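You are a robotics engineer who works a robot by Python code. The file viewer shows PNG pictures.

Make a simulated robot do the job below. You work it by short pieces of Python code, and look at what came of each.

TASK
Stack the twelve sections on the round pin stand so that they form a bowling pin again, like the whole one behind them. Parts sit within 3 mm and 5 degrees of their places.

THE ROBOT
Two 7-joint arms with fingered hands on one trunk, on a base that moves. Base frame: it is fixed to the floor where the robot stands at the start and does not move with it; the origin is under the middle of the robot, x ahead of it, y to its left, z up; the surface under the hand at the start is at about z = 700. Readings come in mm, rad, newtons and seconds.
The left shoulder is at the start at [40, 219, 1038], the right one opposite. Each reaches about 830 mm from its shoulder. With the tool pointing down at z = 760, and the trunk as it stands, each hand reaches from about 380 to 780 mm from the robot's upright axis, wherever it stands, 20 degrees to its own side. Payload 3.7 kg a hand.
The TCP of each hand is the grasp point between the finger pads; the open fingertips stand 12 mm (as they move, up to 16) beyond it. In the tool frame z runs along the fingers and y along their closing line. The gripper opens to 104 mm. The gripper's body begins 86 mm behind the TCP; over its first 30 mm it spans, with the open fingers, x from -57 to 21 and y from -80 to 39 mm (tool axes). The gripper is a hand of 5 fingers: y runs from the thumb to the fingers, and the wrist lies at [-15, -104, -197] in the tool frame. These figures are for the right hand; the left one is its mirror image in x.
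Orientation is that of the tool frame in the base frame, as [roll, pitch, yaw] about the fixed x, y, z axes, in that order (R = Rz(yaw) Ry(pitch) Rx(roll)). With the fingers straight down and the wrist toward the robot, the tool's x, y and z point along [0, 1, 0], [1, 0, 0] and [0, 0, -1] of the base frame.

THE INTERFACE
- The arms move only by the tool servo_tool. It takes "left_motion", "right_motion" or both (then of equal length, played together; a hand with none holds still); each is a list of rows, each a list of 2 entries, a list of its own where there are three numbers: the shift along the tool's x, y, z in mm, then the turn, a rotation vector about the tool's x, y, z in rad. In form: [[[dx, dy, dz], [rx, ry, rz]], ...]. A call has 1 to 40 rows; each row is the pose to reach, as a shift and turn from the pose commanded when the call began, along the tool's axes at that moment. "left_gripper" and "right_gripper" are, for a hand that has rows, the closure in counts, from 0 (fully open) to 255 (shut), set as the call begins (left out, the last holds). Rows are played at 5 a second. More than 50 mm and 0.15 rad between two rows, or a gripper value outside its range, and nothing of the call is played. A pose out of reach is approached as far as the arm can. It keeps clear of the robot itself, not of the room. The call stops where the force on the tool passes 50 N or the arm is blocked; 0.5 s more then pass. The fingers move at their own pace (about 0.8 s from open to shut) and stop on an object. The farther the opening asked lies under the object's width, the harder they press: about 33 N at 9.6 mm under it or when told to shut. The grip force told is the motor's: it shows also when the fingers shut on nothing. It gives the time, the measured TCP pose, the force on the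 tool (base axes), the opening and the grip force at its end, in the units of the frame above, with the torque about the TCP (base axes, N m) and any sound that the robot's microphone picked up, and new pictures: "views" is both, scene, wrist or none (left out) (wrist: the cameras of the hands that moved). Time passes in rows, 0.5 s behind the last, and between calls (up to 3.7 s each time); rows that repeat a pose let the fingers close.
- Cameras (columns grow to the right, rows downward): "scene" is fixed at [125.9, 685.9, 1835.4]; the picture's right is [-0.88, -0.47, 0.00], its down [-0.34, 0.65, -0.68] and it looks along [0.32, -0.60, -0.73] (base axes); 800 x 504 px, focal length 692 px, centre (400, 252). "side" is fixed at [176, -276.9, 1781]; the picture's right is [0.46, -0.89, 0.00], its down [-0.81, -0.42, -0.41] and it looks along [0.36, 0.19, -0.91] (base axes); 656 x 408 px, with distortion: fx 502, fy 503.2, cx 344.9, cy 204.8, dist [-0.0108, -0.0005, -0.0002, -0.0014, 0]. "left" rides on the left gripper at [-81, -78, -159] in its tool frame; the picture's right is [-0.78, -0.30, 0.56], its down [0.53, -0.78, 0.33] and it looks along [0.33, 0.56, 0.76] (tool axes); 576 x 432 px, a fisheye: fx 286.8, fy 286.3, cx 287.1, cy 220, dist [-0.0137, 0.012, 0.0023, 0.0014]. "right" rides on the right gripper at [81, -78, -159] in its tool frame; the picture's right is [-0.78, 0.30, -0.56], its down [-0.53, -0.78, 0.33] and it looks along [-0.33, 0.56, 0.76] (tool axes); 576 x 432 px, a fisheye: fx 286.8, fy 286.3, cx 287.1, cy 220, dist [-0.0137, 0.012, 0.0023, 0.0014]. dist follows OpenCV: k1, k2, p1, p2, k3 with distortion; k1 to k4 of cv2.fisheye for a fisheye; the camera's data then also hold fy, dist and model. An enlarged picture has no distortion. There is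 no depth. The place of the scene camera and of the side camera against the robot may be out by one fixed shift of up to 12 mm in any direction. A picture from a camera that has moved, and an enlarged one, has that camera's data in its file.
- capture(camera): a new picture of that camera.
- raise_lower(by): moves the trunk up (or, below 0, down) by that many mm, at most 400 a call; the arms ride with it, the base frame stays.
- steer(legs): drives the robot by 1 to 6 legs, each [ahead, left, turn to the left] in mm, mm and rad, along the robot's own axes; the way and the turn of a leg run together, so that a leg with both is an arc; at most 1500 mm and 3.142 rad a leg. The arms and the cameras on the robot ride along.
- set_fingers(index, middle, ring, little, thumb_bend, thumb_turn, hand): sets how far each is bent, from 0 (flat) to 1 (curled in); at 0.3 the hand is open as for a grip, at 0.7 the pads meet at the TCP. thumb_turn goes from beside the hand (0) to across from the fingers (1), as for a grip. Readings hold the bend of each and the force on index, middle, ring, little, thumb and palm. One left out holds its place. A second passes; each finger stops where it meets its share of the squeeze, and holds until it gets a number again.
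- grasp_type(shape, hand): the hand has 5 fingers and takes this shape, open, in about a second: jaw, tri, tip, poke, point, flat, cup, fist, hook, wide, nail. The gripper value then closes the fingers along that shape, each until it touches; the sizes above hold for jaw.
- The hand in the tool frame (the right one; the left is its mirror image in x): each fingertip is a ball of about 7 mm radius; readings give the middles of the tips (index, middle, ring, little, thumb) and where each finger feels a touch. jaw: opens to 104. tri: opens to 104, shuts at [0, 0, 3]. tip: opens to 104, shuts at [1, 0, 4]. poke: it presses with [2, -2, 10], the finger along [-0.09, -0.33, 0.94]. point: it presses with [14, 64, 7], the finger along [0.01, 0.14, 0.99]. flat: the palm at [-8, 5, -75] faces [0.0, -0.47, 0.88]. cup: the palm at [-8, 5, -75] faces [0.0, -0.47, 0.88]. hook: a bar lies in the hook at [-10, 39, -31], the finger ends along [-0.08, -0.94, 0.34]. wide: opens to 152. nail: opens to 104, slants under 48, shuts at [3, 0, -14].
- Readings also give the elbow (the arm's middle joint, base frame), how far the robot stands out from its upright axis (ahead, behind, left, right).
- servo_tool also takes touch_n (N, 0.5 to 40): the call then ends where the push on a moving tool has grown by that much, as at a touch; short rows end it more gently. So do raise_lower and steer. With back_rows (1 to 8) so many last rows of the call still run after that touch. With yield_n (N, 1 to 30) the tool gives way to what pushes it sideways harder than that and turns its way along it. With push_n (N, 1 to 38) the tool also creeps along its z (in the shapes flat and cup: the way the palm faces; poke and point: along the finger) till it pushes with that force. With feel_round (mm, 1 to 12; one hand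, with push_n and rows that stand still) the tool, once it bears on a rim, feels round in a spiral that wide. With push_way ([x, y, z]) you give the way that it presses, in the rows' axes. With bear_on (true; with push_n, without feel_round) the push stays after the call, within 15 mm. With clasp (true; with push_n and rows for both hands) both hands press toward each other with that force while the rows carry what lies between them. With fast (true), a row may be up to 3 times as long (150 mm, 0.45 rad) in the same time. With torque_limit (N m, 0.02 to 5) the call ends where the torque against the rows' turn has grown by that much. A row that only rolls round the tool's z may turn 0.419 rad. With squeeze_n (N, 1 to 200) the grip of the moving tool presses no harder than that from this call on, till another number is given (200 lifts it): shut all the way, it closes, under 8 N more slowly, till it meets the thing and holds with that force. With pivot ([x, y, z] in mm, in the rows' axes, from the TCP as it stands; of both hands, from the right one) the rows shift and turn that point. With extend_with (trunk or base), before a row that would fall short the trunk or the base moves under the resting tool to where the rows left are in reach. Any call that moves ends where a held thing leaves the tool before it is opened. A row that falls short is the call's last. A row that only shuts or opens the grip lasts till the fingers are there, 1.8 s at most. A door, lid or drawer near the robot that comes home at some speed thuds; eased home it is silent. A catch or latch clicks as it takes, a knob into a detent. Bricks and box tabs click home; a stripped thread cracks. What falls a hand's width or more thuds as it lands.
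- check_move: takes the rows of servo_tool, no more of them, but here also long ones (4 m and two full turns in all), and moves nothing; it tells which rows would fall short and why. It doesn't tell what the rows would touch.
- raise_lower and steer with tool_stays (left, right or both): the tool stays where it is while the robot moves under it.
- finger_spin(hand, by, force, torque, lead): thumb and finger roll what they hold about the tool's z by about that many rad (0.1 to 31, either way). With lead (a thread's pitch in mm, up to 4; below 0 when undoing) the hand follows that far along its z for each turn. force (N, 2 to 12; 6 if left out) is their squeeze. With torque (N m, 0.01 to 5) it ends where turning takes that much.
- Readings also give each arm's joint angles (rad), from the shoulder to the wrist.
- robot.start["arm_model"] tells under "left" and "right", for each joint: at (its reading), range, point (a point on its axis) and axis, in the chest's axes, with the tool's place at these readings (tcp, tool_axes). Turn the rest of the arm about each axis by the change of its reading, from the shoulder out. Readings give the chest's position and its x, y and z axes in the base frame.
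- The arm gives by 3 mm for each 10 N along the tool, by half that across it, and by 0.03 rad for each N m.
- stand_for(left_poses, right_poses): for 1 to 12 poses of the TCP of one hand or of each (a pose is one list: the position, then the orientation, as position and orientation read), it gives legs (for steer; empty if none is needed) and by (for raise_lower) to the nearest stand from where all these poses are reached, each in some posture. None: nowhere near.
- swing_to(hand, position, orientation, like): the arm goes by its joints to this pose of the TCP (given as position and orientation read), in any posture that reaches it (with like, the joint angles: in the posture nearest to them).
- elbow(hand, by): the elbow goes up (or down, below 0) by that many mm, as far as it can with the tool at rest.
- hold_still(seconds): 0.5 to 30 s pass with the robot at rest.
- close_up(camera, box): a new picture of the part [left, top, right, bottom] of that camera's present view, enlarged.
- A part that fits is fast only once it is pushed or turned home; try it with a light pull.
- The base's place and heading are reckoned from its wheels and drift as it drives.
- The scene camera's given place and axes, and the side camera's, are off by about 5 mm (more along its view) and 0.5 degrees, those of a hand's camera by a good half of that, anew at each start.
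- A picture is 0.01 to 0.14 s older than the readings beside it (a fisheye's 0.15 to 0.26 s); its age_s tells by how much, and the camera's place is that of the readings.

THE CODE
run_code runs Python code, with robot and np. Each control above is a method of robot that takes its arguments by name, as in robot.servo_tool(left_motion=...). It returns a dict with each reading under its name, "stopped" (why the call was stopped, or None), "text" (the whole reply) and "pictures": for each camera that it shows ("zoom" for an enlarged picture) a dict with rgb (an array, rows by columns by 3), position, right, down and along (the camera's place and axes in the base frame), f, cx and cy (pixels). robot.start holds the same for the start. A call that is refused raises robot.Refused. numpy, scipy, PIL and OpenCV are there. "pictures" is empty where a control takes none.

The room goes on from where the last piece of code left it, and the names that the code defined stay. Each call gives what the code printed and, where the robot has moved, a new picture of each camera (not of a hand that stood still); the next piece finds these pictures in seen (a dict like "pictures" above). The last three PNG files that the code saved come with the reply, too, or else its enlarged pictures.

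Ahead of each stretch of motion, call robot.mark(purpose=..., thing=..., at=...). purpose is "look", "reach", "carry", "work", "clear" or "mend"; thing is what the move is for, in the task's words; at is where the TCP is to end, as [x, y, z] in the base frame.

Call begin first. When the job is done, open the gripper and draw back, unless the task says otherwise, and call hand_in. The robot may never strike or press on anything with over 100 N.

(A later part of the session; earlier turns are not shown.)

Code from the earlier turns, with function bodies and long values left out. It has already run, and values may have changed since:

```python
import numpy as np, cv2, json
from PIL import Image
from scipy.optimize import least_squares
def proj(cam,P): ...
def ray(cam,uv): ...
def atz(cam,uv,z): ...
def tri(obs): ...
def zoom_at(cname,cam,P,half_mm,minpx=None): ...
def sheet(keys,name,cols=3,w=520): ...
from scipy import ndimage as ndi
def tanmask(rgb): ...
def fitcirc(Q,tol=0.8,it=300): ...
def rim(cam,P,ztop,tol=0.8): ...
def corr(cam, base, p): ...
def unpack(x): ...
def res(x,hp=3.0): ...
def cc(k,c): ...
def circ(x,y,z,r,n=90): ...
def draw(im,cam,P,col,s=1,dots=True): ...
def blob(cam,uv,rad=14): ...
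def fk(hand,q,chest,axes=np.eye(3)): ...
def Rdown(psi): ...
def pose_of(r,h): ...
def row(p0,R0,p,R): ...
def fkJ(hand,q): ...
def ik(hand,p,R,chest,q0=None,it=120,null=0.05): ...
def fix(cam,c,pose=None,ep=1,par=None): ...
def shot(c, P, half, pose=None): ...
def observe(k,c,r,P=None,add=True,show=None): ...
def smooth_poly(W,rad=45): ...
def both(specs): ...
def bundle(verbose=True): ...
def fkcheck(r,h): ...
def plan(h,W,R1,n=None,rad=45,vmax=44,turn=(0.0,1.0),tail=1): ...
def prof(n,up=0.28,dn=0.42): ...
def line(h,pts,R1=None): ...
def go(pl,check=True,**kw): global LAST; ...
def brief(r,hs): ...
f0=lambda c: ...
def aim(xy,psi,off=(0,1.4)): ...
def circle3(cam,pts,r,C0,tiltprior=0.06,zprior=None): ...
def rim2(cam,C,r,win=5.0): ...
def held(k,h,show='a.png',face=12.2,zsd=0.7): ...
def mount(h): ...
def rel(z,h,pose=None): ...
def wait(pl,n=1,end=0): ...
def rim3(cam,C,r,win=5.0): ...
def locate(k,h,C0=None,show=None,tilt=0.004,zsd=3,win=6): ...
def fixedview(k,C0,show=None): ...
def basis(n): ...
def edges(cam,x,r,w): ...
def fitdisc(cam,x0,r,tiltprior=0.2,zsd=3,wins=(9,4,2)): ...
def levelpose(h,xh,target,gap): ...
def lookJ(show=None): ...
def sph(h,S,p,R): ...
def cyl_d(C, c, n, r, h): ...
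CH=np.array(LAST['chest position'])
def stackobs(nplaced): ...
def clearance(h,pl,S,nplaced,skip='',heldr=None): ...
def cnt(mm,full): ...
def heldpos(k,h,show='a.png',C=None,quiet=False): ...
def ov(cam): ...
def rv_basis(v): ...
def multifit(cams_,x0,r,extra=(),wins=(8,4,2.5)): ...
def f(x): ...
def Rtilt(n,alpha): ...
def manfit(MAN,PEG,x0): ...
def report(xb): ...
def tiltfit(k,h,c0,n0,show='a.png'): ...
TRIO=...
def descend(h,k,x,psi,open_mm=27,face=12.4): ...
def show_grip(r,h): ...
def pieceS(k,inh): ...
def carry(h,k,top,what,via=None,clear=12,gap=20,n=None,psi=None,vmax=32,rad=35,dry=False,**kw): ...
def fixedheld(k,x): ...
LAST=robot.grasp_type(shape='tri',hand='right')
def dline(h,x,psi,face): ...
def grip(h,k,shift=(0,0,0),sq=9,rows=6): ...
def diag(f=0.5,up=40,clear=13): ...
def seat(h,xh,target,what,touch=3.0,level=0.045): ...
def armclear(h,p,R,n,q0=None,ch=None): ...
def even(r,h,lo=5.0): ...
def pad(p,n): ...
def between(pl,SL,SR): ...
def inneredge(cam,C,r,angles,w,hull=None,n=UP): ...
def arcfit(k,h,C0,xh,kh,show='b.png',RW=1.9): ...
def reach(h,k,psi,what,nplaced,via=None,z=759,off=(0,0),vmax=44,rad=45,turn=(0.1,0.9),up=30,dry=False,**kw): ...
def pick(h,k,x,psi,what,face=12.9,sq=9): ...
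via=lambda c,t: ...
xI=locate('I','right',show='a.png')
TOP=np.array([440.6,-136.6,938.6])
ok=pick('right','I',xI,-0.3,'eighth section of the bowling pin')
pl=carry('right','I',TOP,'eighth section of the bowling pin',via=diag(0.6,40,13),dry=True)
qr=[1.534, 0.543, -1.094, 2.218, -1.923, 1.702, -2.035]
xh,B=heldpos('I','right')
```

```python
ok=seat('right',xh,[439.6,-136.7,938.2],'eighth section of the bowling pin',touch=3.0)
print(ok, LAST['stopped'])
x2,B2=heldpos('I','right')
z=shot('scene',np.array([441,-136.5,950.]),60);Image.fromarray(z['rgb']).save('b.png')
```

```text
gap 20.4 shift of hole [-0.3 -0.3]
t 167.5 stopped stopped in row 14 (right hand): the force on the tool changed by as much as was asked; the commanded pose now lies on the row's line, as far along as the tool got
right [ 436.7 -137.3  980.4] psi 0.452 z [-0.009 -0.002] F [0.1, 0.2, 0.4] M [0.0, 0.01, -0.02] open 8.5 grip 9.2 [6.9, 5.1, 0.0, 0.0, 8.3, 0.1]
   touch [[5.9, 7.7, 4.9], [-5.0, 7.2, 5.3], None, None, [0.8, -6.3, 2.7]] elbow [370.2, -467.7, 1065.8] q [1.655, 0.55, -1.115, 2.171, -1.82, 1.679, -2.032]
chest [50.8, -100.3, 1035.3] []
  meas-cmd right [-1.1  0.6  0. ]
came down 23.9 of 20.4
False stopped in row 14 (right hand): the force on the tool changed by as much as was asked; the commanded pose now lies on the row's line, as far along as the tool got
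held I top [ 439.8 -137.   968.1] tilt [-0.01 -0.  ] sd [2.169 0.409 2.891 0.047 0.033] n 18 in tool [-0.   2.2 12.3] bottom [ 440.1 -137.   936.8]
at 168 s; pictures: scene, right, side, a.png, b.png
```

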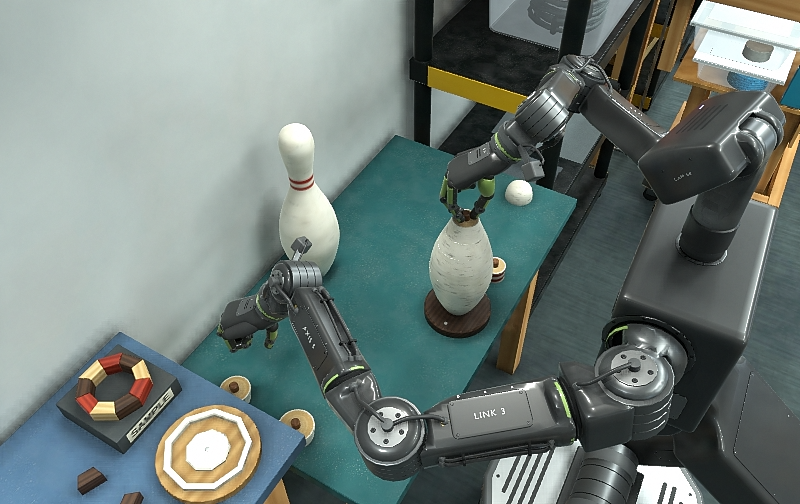

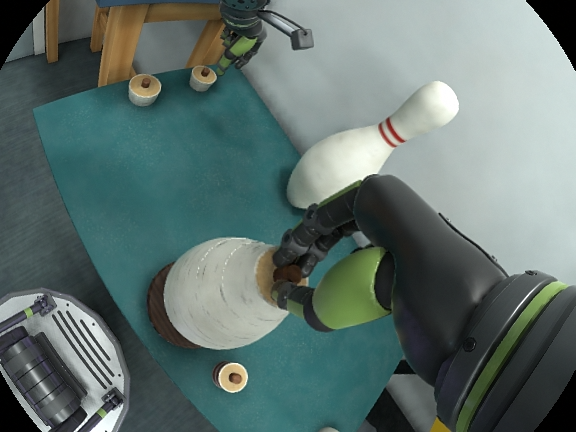

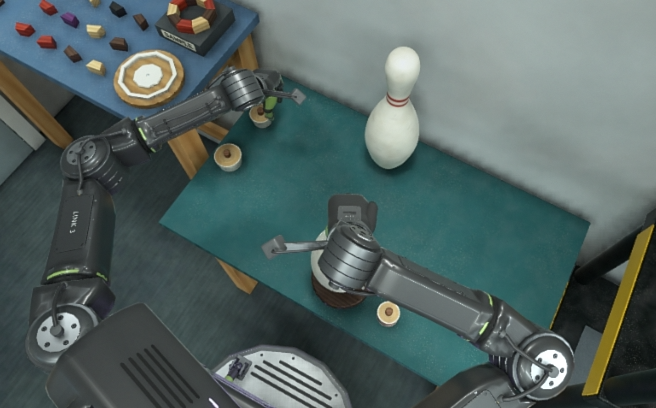

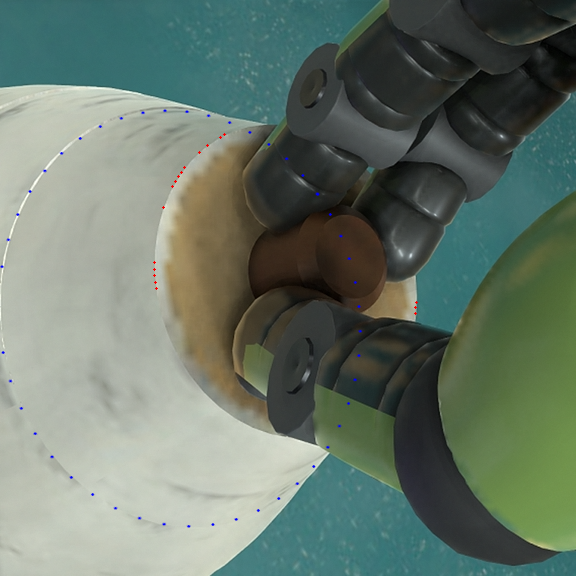

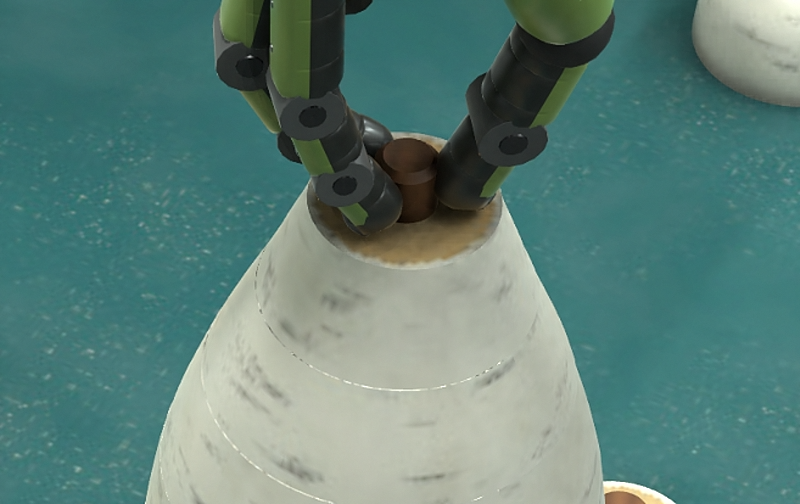

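```python
TOP=np.array([440.6,-136.6,969.9])
for psi in(0.0,0.15,0.3,0.45):
    via=lambda c,t:[c+[0,0,28],[t[0],t[1]-12,c[2]+28],[t[0],t[1]-12,759+90],[t[0],t[1],759+30]]
    pl=reach('right','L',psi,'ninth section of the bowling pin',8,via=via,dry=True)
    print(psi,robot.check_move(right_motion=pl['right']['rows'])['text'][:300].replace('\n',' | '))
    clearance('right',dict(P=pl['right']['P'][8:],R=pl['right']['R'][8:]),TRIO,8,skip='L')
    for z in(900,820,744):
        armclear('right',np.r_[pl['right']['P'][-1][:2],z],pl['right']['R'][-1],8)
print(TRIO)
```

```text
right 10 rows; clearance {'stack': (32, 9), 'K': (181, 9), 'pin': (261, 0), 'rack': (278, 2), 'wall': (380, 0)}
0.0 right hand would fall short: row 10, 11 (row 10: joint 4 at its end (1 is at the shoulder); short by 40.0 mm and 0.052 rad; another posture of the arm reaches the last pose; with extend_with the robot looks for a place from which the rows are in reach) | right fingertips at the last pose, as now bent 
right 6 rows; clearance {'stack': (32, 5), 'K': (181, 5), 'pin': (262, 3), 'rack': (291, 0), 'wall': (389, 0)}
  ik err 0 margin 0.01 j 4 elbow [ 274. -567. 1114.] arm-stack 186 [('blue', 625), ('rack', 76)]
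  ik err 4 margin 0.0 j 4 elbow [ 288. -567. 1052.] arm-stack 151 [('blue', 606), ('rack', 64)]
  ik err 0 margin 0.06 j 4 elbow [ 287. -564.  995.] arm-stack 129 [('blue', 599), ('rack', 67)]
right 10 rows; clearance {'stack': (39, 8), 'K': (182, 9), 'pin': (259, 7), 'rack': (270, 2), 'wall': (381, 0)}
0.15 every row is in reach | right fingertips at the last pose, as now bent (base frame): [[421.0, -251.0, 755.0], [425.0, -269.0, 756.0], [413.0, -287.0, 824.0], [414.0, -299.0, 830.0], [400.0, -263.0, 756.0]]
right 6 rows; clearance {'stack': (39, 4), 'K': (182, 5), 'pin': (259, 3), 'rack': (279, 0), 'wall': (389, 5)}
  ik err 0 margin 0.01 j 4 elbow [ 263. -581. 1087.] arm-stack 194 [('blue', 637), ('rack', 79)]
  ik err 3 margin 0.0 j 4 elbow [ 268. -582. 1028.] arm-stack 161 [('blue', 621), ('rack', 75)]
  ik err 0 margin 0.06 j 4 elbow [ 261. -579.  974.] arm-stack 141 [('blue', 614), ('rack', 83)]
right 10 rows; clearance {'stack': (32, 7), 'K': (184, 9), 'pin': (258, 9), 'rack': (262, 2), 'wall': (381, 0)}
0.3 every row is in reach | right fingertips at the last pose, as now bent (base frame): [[419.0, -250.0, 755.0], [426.0, -267.0, 756.0], [417.0, -287.0, 824.0], [419.0, -298.0, 830.0], [401.0, -264.0, 756.0]]
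right 6 rows; clearance {'stack': (32, 3), 'K': (184, 5), 'pin': (258, 5), 'rack': (267, 0), 'wall': (389, 5)}
  ik err 0 margin 0.03 j 4 elbow [ 252. -591. 1066.] arm-stack 201 [('blue', 649), ('rack', 86)]
  ik err 0 margin 0.01 j 4 elbow [ 250. -592. 1014.] arm-stack 171 [('blue', 634), ('rack', 88)]
  ik err 0 margin 0.08 j 4 elbow [ 240. -589.  963.] arm-stack 151 [('blue', 627), ('rack', 99)]
right 10 rows; clearance {'stack': (26, 9), 'K': (187, 9), 'rack': (255, 2), 'pin': (257, 7), 'wall': (381, 0)}
0.45 every row is in reach | right fingertips at the last pose, as now bent (base frame): [[418.0, -249.0, 755.0], [426.0, -265.0, 756.0], [420.0, -286.0, 824.0], [425.0, -297.0, 830.0], [401.0, -266.0, 756.0]]
right 6 rows; clearance {'stack': (26, 5), 'K': (187, 5), 'rack': (256, 0), 'pin': (257, 3), 'wall': (390, 5)}
  ik err 0 margin 0.06 j 4 elbow [ 242. -598. 1051.] arm-stack 207 [('blue', 659), ('rack', 94)]
  ik err 0 margin 0.03 j 4 elbow [ 236. -600. 1009.] arm-stack 179 [('blue', 645), ('rack', 99)]
  ik err 0 margin 0.1 j 4 elbow [ 227. -596.  965.] arm-stack 159 [('blue', 638), ('rack', 109)]
[(9, 26, 4, 8), (-9, 26, 4, 8), (0, -27, 3, 9), (0, 40, -25, 18), (0, 46, -50, 20), (2, -45, -30, 12), (5, -45, -55, 15), (-28, 12, -52, 25), (-42, 10, -60, 18), (-10, 40, -78, 26), (-15, 0, -95, 40), (-15, -35, -120, 42), (-15, -65, -150, 42), (-15, -104, -197, 62), (81, -78, -159, 28), (40, -85, -165, 15), (5, -42, -80, 22)]
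at 168 s; pictures: scene, side
```

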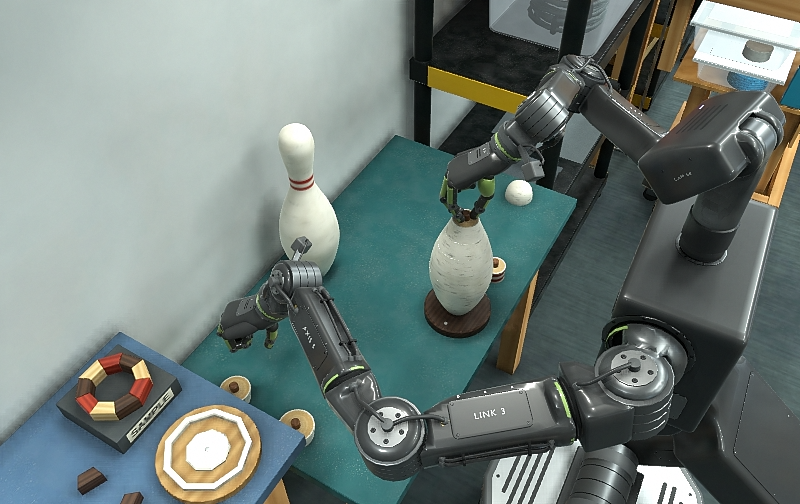

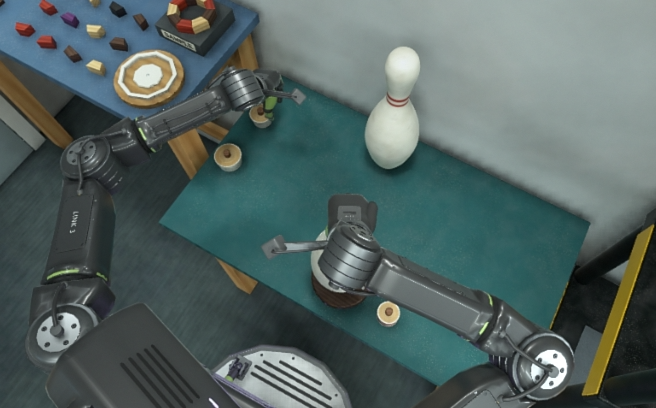

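```python
psi=0.38
via=lambda c,t:[c+[0,0,28],[t[0]+28,t[1]-25,c[2]+28],[t[0]+28,t[1]-25,825],[t[0],t[1],772]]
pl=reach('right','L',psi,'ninth section of the bowling pin',8,via=via,dry=True,vmax=36)
print(psi,robot.check_move(right_motion=pl['right']['rows'])['text'][:300].replace('\n',' | '))
q=LAST['right_joint angles']
for p,R in zip(pl['right']['P'],pl['right']['R']):
    print(p.round(0),end='');armclear('right',p,R,8)
```

```text
right 14 rows; clearance {'stack': (27, 0), 'K': (185, 13), 'pin': (233, 0), 'rack': (240, 4), 'wall': (361, 4)}
0.38 every row is in reach | right fingertips at the last pose, as now bent (base frame): [[418.0, -250.0, 755.0], [426.0, -266.0, 756.0], [419.0, -286.0, 824.0], [422.0, -298.0, 830.0], [401.0, -265.0, 756.0]]
[ 438. -138.  980.]  ik err 0 margin 0.34 j 4 elbow [ 329. -489. 1161.] arm-stack 184 [('blue', 568), ('rack', 98)]
[ 438. -138.  983.]  ik err 0 margin 0.34 j 4 elbow [ 328. -489. 1163.] arm-stack 186 [('blue', 570), ('rack', 98)]
[ 438. -141.  994.]  ik err 0 margin 0.35 j 4 elbow [ 324. -491. 1167.] arm-stack 196 [('blue', 576), ('rack', 98)]
[ 438. -158. 1005.]  ik err 0 margin 0.36 j 4 elbow [ 314. -506. 1166.] arm-stack 211 [('blue', 596), ('rack', 90)]
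[ 439. -188. 1008.]  ik err 0 margin 0.33 j 4 elbow [ 298. -530. 1153.] arm-stack 224 [('blue', 621), ('rack', 80)]
[ 440. -222. 1008.]  ik err 0 margin 0.31 j 4 elbow [ 279. -556. 1136.] arm-stack 238 [('blue', 649), ('rack', 78)]
[ 441. -257. 1007.]  ik err 0 margin 0.3 j 4 elbow [ 258. -578. 1117.] arm-stack 254 [('blue', 677), ('rack', 86)]
[ 442. -283.  986.]  ik err 0 margin 0.26 j 4 elbow [ 240. -594. 1091.] arm-stack 256 [('blue', 691), ('rack', 97)]
[ 442. -287.  952.]  ik err 0 margin 0.21 j 4 elbow [ 235. -600. 1071.] arm-stack 239 [('blue', 685), ('rack', 100)]
[ 442. -287.  917.]  ik err 0 margin 0.16 j 4 elbow [ 232. -603. 1054.] arm-stack 221 [('blue', 676), ('rack', 102)]
[ 442. -287.  883.]  ik err 0 margin 0.14 j 4 elbow [ 229. -605. 1038.] arm-stack 207 [('blue', 668), ('rack', 105)]
[ 441. -286.  849.]  ik err 0 margin 0.12 j 4 elbow [ 227. -605. 1023.] arm-stack 195 [('blue', 661), ('rack', 107)]
[ 436. -281.  818.]  ik err 0 margin 0.1 j 4 elbow [ 228. -604. 1010.] arm-stack 182 [('blue', 653), ('rack', 106)]
[ 426. -273.  795.]  ik err 0 margin 0.08 j 4 elbow [ 232. -600.  997.] arm-stack 173 [('blue', 644), ('rack', 103)]
[ 419. -266.  779.]  ik err 0 margin 0.06 j 4 elbow [ 235. -597.  986.] arm-stack 166 [('blue', 638), ('rack', 101)]
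[ 415. -263.  767.]  ik err 0 margin 0.06 j 4 elbow [ 235. -595.  978.] arm-stack 161 [('blue', 635), ('rack', 101)]
[ 414. -262.  761.]  ik err 0 margin 0.07 j 4 elbow [ 235. -594.  974.] arm-stack 159 [('blue', 634), ('rack', 102)]
[ 414. -262.  759.]  ik err 0 margin 0.07 j 4 elbow [ 235. -594.  973.] arm-stack 159 [('blue', 634), ('rack', 102)]
at 168 s; pictures: scene, side
```

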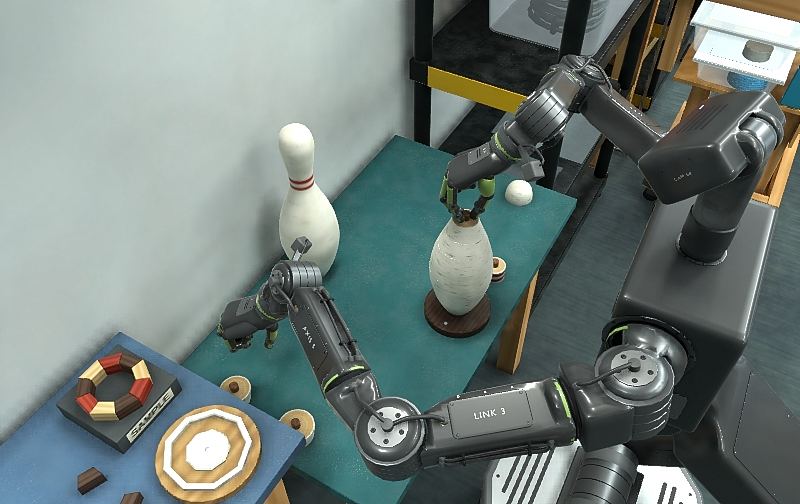

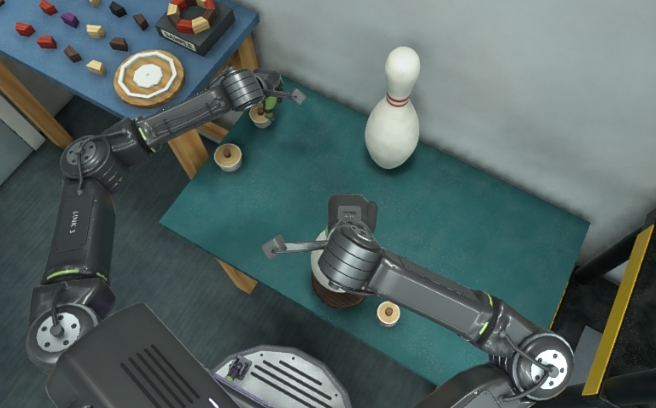

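```python
r=reach('right','L',psi,'ninth (striped) section of the bowling pin',8,via=via,vmax=36)
xL=locate('L','right',show='a.png')
PI=fixedheld('I',np.array([440.6,-136.6,969.9]))
```

```text
right 14 rows; clearance {'stack': (27, 0), 'K': (185, 13), 'pin': (233, 0), 'rack': (240, 4), 'wall': (361, 4)}
t 173.1 stopped None
right [ 412.1 -262.5  759.7] psi 0.387 z [-0.011 -0.001] F [0.2, -0.5, 0.1] M [-0.01, -0.01, -0.02] open 33.7 grip 0.1 [0.1, 0.0, 0.0, 0.1, 0.0, 0.1]
   touch None elbow [224.9, -593.4, 951.4] q [0.962, 1.098, -1.26, 2.447, -2.445, 1.244, -2.152]
chest [50.2, -100.1, 1036.5] []
  meas-cmd right [-1.9 -0.8  0.7]
L right at [ 415.7 -259.3  732. ] tilt [-0.005 -0.001] sd [0.29 0.11 0.45] | flat [ 415.3 -259.1] -0.1 n 60 | in tool [ 1.6  2.4 27. ] | camdata-cmd [ 0.3 -3.8  1. ]
at 173 s; pictures: scene, right, side, a.png
```

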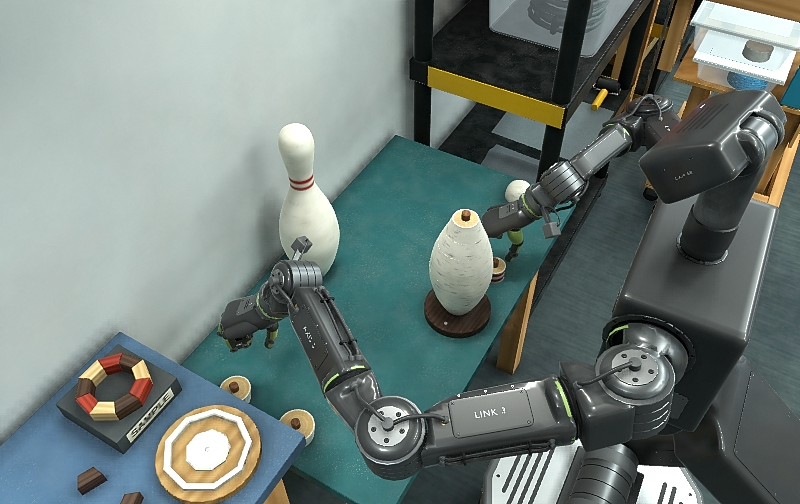

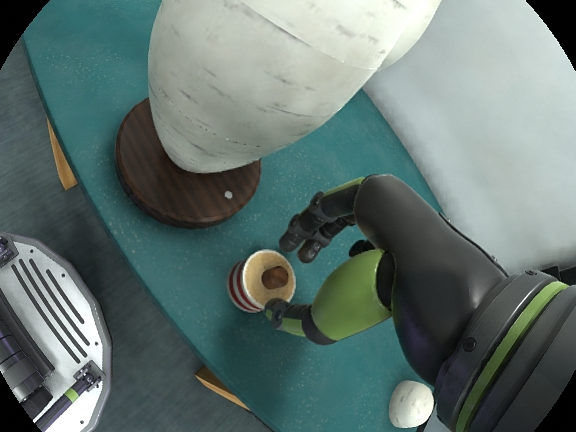

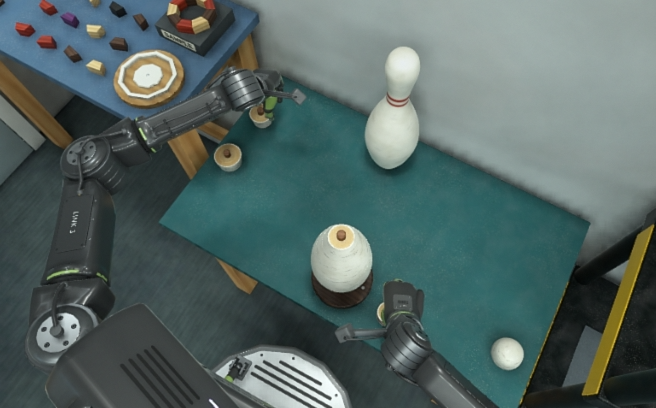

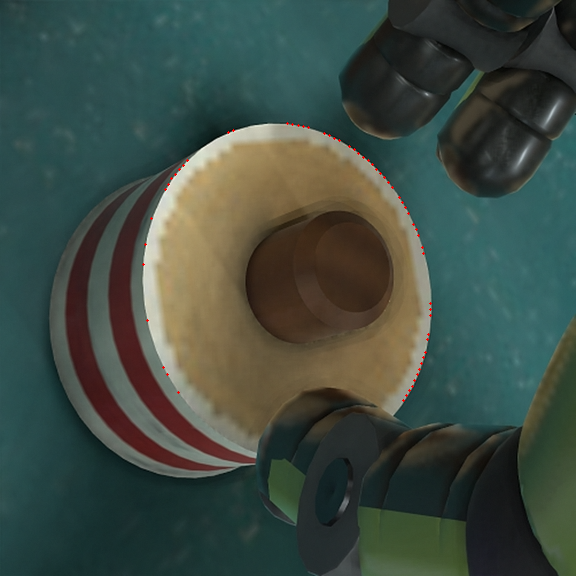

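```python
xL[2]=731.4
ok=pick('right','L',xL,psi,'ninth (striped) section of the bowling pin')
print(ok)
```

```text
t 174.2 stopped None
right [ 414.  -260.4  744.6] psi 0.387 z [-0.011 -0.001] F [0.4, -0.4, 0.8] M [0.02, 0.02, 0.0] open 25.2 grip 0.0 [0.6, 0.0, 0.1, 0.1, 0.0, 0.0]
   touch [[11.4, 20.0, 12.6], None, None, None, None] elbow [227.8, -588.2, 942.7] q [0.927, 1.084, -1.281, 2.428, -2.501, 1.223, -2.142]
chest [50.1, -100.1, 1036.6] []
  meas-cmd right [-1.1 -0.8  0.3]
L right at [ 416.2 -260.2  731.9] tilt [-0.007 -0.001] sd [0.31 0.12 0.46] | flat [ 416.5 -260.4] 0.2 n 34 | in tool [-1.   0.8 12.4] | camdata-cmd [ 0.  -3.4  1.9]
t 176.1 stopped None
right [ 414.  -259.8  743.4] psi 0.387 z [-0.009 -0.   ] F [0.12, -0.16, 2.2] M [0.01, -0.02, -0.04] open 9.7 grip 8.9 [6.4, 4.6, 0.1, 0.0, 8.3, 0.1]
   touch [[4.8, 8.7, 7.4], [-5.1, 7.5, 3.3], None, None, [0.3, -7.2, 2.6]] elbow [227.8, -588.2, 942.7] q [0.925, 1.084, -1.281, 2.426, -2.503, 1.22, -2.143]
chest [50.0, -100.1, 1036.6] []
  meas-cmd right [-1.3  0.4 -0.9]
tips [[8.9, 10.7, 4.2], [-9.0, 11.5, 3.4], [-0.1, -11.6, 3.5]]
held L top [ 417.7 -259.5  731.9] tilt [-0.012  0.001] sd [1.444 0.398 2.067 0.029 0.014] n 27 in tool [-0.2  2.5 12.4] bottom [ 418.1 -259.5  700.6]
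True
at 176 s; pictures: scene, right, side, c.png, a.png
```

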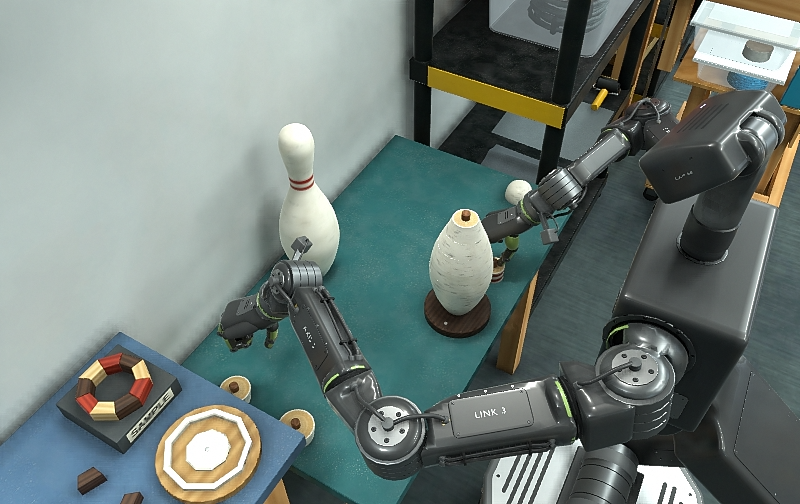

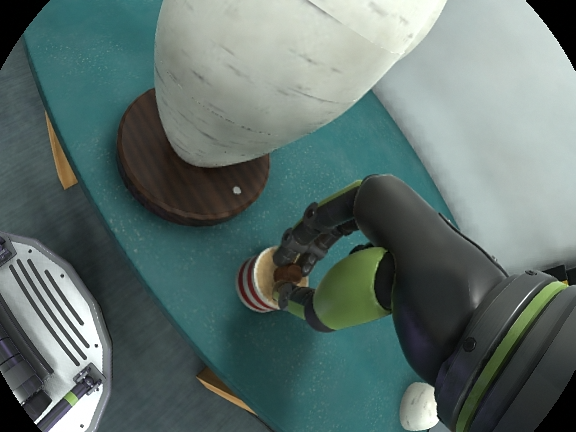

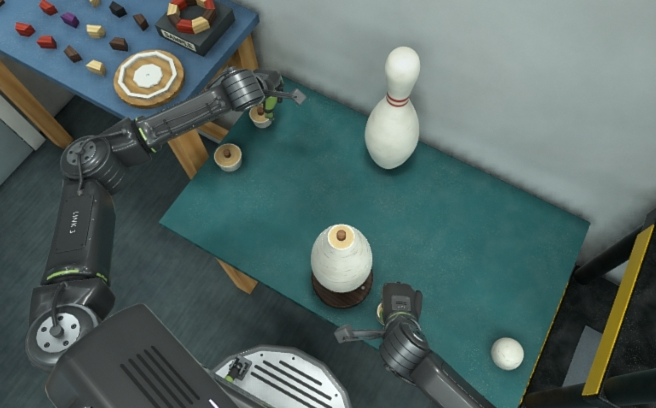

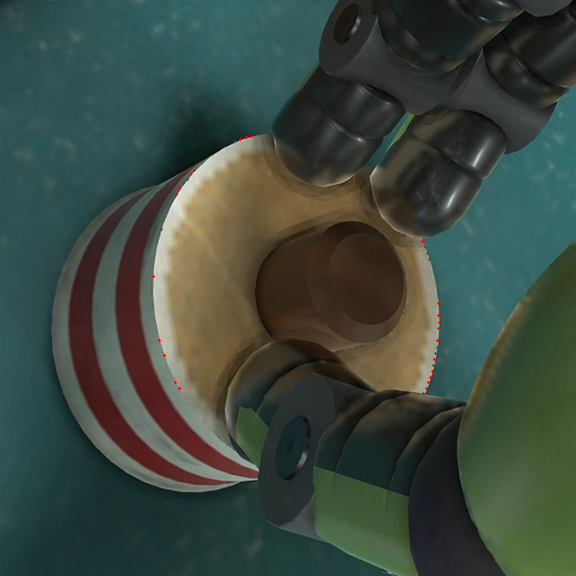

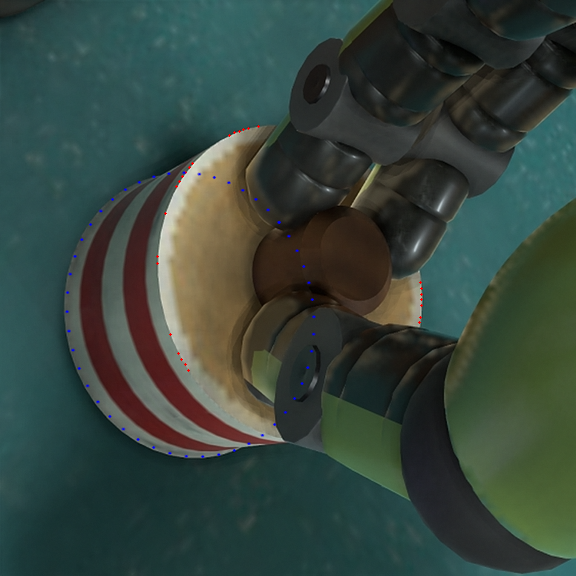

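```python
via=lambda c,t:[c+[0,0,25],[c[0]+27,c[1]-25,825],[c[0]+27,c[1]-25,t[2]+13],t+[0,0,13]]
pl=carry('right','L',TOP+[-0.8,-0.3,-1],'ninth (striped) section of the bowling pin',via=via,dry=True)
c=robot.check_move(right_motion=pl['right']['rows'])['text'];print(c[:200])
if 'every row is in reach' in c:
    r=carry('right','L',TOP+[-0.8,-0.3,-1],'ninth (striped) section of the bowling pin',via=via)
    xh,B=heldpos('L','right')
    xt=arcfit('I','right',TOP+[0,0,-1],xh,'L')
```

```text
right 21 rows; clearance {'stack': (6, 20), 'K': (181, 0), 'pin': (226, 20), 'rack': (241, 10), 'wall': (361, 7)}
every row is in reach
right fingertips at the last pose, as now bent (base frame): [[443.0, -125.0, 1028.0], [452.0, -140.0, 1029.0], [443.0, -163.0, 1095.0], [447.0, -173.0, 1100.0], [427.0, -143.0, 
right 21 rows; clearance {'stack': (6, 20), 'K': (181, 0), 'pin': (226, 20), 'rack': (241, 10), 'wall': (361, 7)}
t 181.2 stopped None
right [ 436.3 -137.5 1033.2] psi 0.456 z [-0.005  0.001] F [0.3, -0.4, -0.2] M [0.03, -0.01, 0.01] open 7.6 grip 8.7 [4.8, 4.7, 0.1, 0.0, 7.7, 0.0]
   touch [[6.6, 7.0, 3.8], [-4.9, 9.8, 3.6], None, None, [0.8, -6.5, 3.0]] elbow [365.4, -462.2, 1098.4] q [1.758, 0.517, -1.047, 2.072, -1.709, 1.74, -2.077]
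chest [49.6, -99.5, 1035.7] []
  meas-cmd right [-1.2  0.3  0.6]
held L top [ 440.1 -136.7 1020. ] tilt [-0.023  0.01 ] sd [2.078 0.392 2.849 0.04  0.026] n 16 in tool [-0.1  2.9 12.6] bottom [ 440.8 -137.   988.7]
arc I [ 439.4 -136.8] at z 968.9 rim width 2.07 n 96 98 sd [0.06 0.07]
at 181 s; pictures: scene, right, side, a.png, b.png
```

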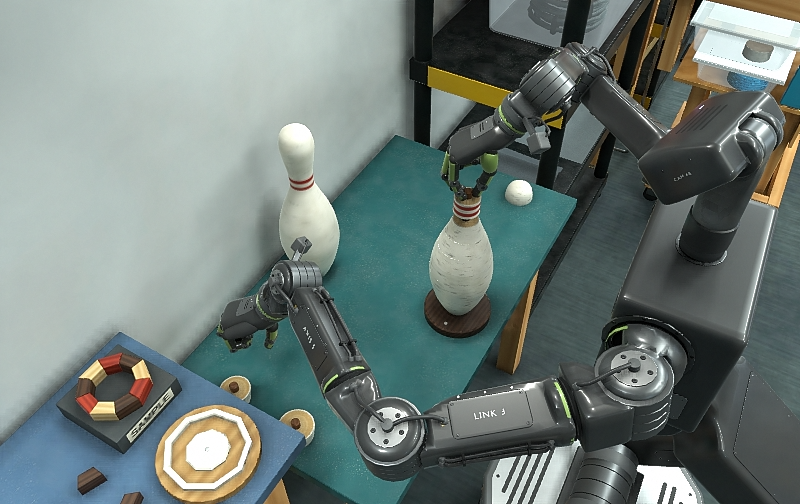

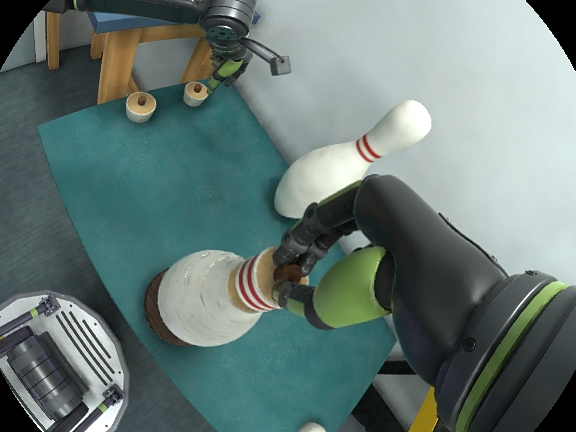

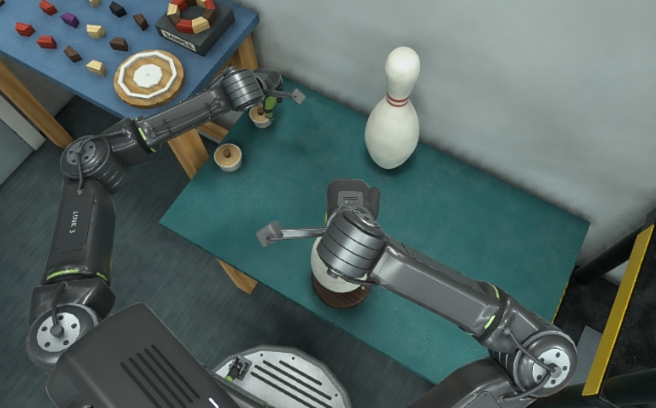

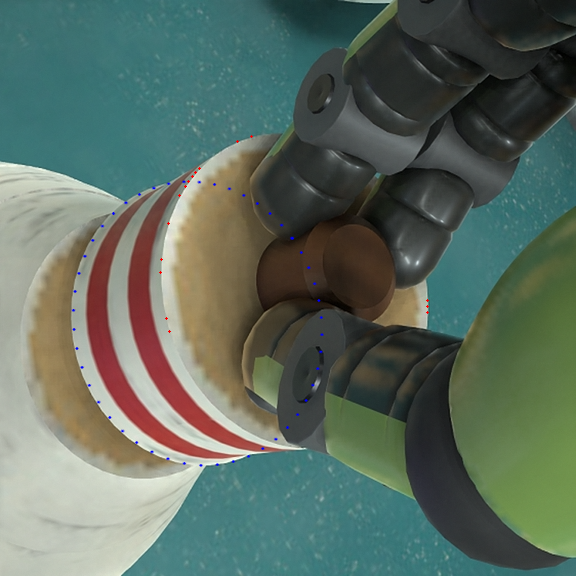

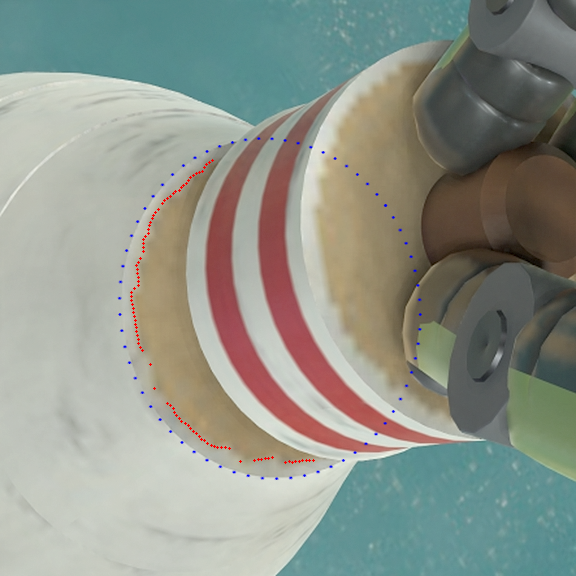

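```python
ok=seat('right',xh,[439.8,-136.9,968.4],'ninth (striped) section of the bowling pin',touch=3.0)
print(ok, LAST['stopped'])
x2,B2=heldpos('L','right')
z=shot('scene',np.array([441,-136.5,980.]),60);Image.fromarray(z['rgb']).save('b.png')
```

```text
gap 20.3 shift of hole [-1.   0.1]
t 184.1 stopped stopped in row 12 (right hand): the force on the tool changed by as much as was asked; the commanded pose now lies on the row's line, as far along as the tool got
right [ 437.4 -136.7 1011.3] psi 0.456 z [-0.005  0.001] F [0.0, -0.3, 0.0] M [-0.02, 0.0, -0.01] open 8.7 grip 8.5 [5.0, 3.9, 0.0, 0.0, 8.5, 0.0]
   touch [[4.8, 6.9, 4.8], [-6.2, 8.2, 3.6], None, None, [0.3, -6.5, 3.1]] elbow [368.7, -463.8, 1087.1] q [1.719, 0.527, -1.072, 2.11, -1.747, 1.717, -2.058]
chest [49.5, -99.5, 1035.7] []
  meas-cmd right [1. 1. 0.]
came down 21.9 of 20.3
True stopped in row 12 (right hand): the force on the tool changed by as much as was asked; the commanded pose now lies on the row's line, as far along as the tool got
held L top [ 439.4 -136.9  998.8] tilt [-0.018  0.003] sd [2.102 0.399 2.834 0.042 0.027] n 18 in tool [-0.5  3.  12.5] bottom [ 439.9 -137.   967.5]
at 184 s; pictures: scene, right, side, a.png, b.png
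```

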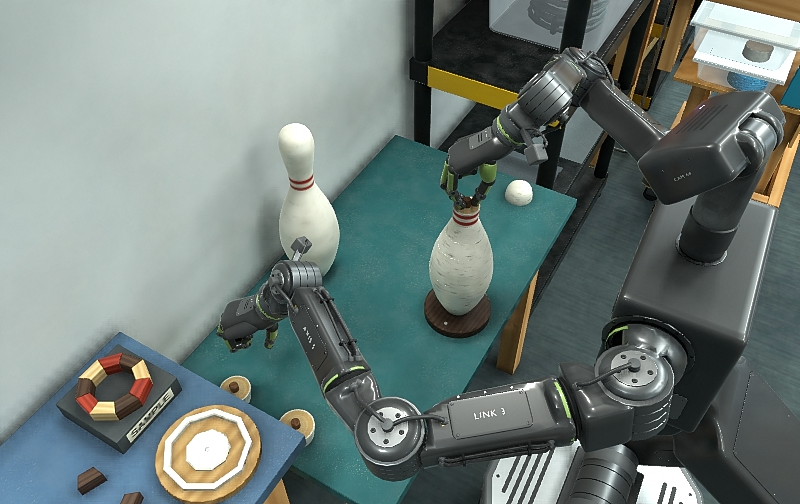

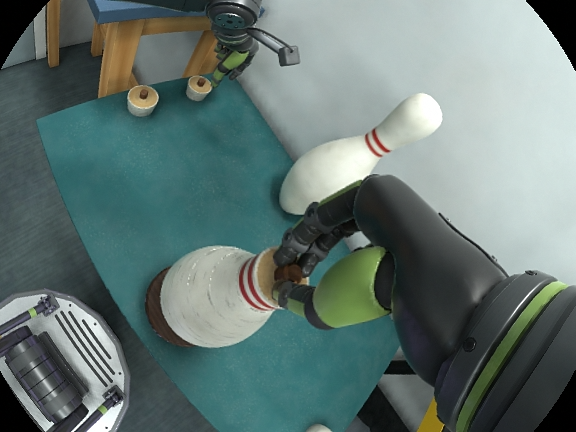

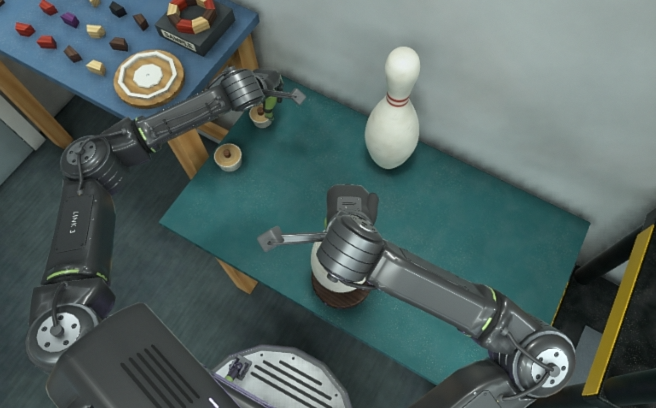

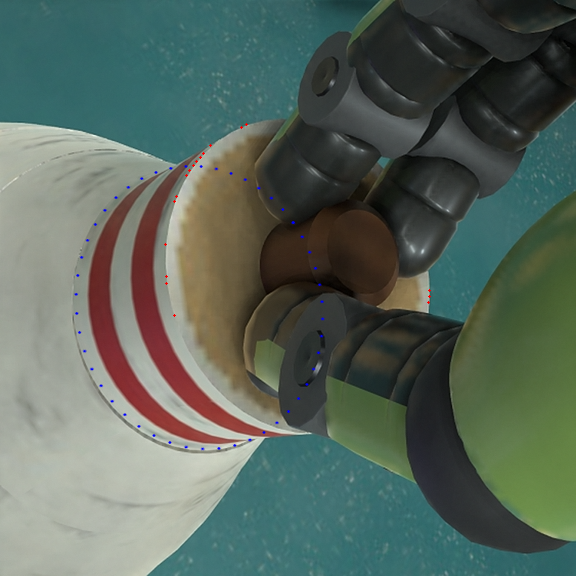

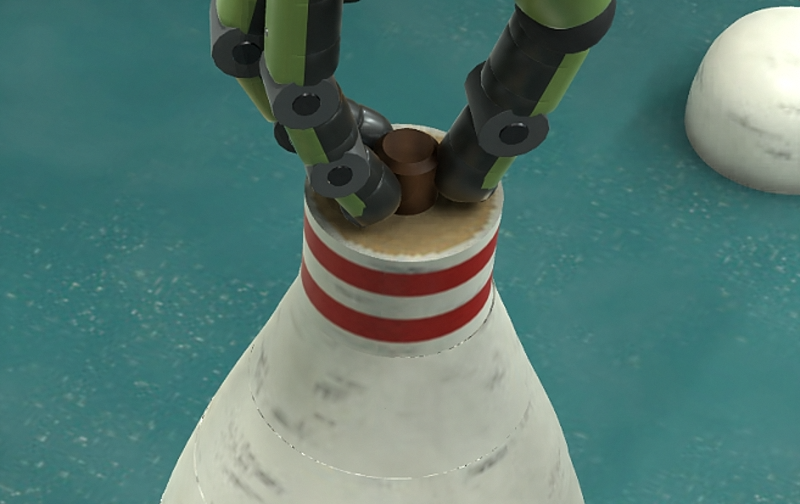

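```python
TOP=np.array([440.4,-136.7,1001.0])
zs=shot('scene',np.array([449,-506,715.]),55);zd=shot('side',np.array([449,-506,715.]),55)
cs=fix(zs,'scene');cd=fix(zd,'side')
Image.fromarray(zs['rgb']).save('a.png');Image.fromarray(zd['rgb']).save('b.png')
zp=shot('scene',np.array([760,-95,1030.]),75);Image.fromarray(zp['rgb']).save('c.png');cp=fix(zp,'scene')
print(zs['rgb'].shape,zd['rgb'].shape)
```

```text
(504, 800, 3) (412, 656, 3)
at 184 s; pictures: a.png, b.png, c.png
```

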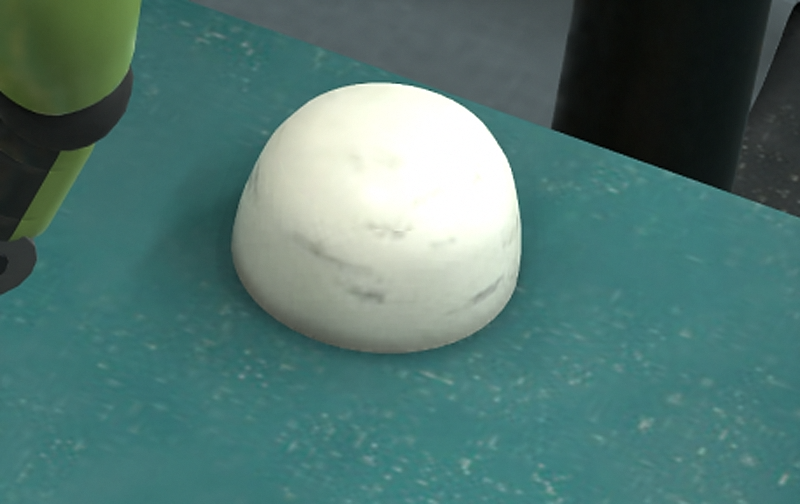

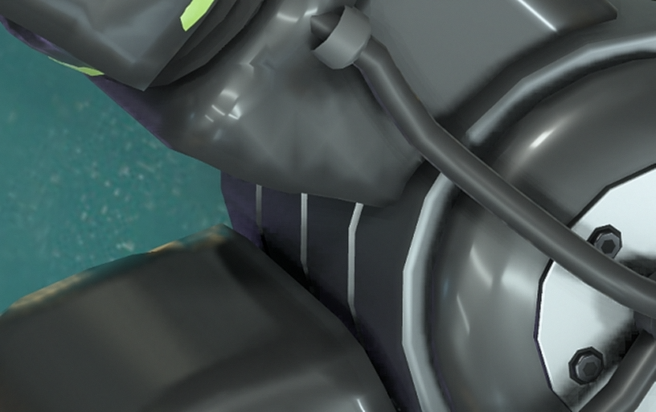

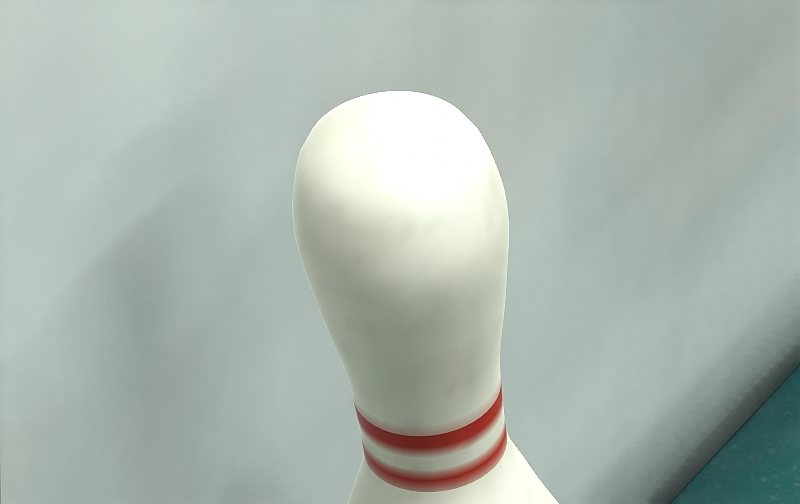

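```python
def whitemask(rgb):
    f=cv2.GaussianBlur(rgb.astype(np.float32),(0,0),0.8)
    return (f[...,0]>0.78*f[...,1])&(f[...,0]>55)
m=whitemask(zs['rgb']);lab,n=ndi.label(ndi.binary_opening(m,iterations=3));l=lab[220,380]
mk=ndi.binary_fill_holes(lab==l).astype(np.uint8)
cn=max(cv2.findContours(mk,cv2.RETR_EXTERNAL,cv2.CHAIN_APPROX_NONE)[0],key=len)[:,0].astype(float)
print(len(cn),cn.min(0),cn.max(0))
def capmodel(c,prof,n=np.array([0,0,1.]),N=72):
    H,a,b,s=prof;e1=np.cross([0,1,0],n);e1/=np.linalg.norm(e1);e2=np.cross(n,e1)
    hs=H*np.sin(np.linspace(0,np.pi/2,24));rr=(32.3-s*hs)*np.clip(1-(hs/H)**a,0,1)**(1/b)
    t=np.linspace(0,2*np.pi,N,endpoint=False);rg=np.outer(np.cos(t),e1)+np.outer(np.sin(t),e2)
    return np.vstack([np.array(c)+h*n+r*rg for h,r in zip(hs,rr)]),hs,rr
def sildist(cam,P,pts):
    uv=proj(cam,P);from scipy.spatial import ConvexHull
    E=ConvexHull(uv).equations
    return (pts@E[:,:2].T+E[:,2]).max(1)
pts=cn[::4]
s=least_squares(lambda x:np.r_[sildist(cs,capmodel([x[0],x[1],699.5],x[2:])[0],pts),(x[3]-2.5)*0.5,(x[4]-2)*0.5,x[5]*3],[449,-506,36,2.5,2,0.02],loss='cauchy',diff_step=1e-4)
print(s.x.round(2),np.abs(s.fun).mean())
KP=s.x[2:].copy();_,hs,rr=capmodel([0,0,0],KP);print(np.c_[hs,rr].round(1).tolist())
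im=zs['rgb'].copy();draw(im,cs,circ(s.x[0],s.x[1],699.5,32.3,60),(0,0,255))
for u in pts:cv2.circle(im,(int(u[0]),int(u[1])),1,(255,0,0),-1)
Image.fromarray(im).save('a.png');KXY=s.x[:2].copy()
zb=shot('side',np.array([680,270,800.]),170);cb=fix(zb,'side');Image.fromarray(zb['rgb']).save('b.png')
zc=shot('scene',np.array([680,270,800.]),170);cc2=fix(zc,'scene');Image.fromarray(zc['rgb']).save('c.png')
```

```text
812 [231.  82.] [520. 352.]
[ 458.03 -518.64   34.26    1.44    6.1     0.  ] 0.32061211222551217
[[0.0, 32.3], [2.3, 32.2], [4.7, 32.0], [7.0, 31.7], [9.2, 31.4], [11.5, 31.1], [13.6, 30.7], [15.8, 30.3], [17.8, 29.8], [19.8, 29.3], [21.6, 28.7], [23.4, 28.0], [25.0, 27.3], [26.6, 26.6], [28.0, 25.8], [29.3, 24.9], [30.4, 23.8], [31.4, 22.7], [32.3, 21.4], [33.0, 19.9], [33.5, 18.2], [33.9, 15.9], [34.2, 12.7], [34.3, 0.0]]
at 184 s; pictures: a.png, b.png, c.png
```

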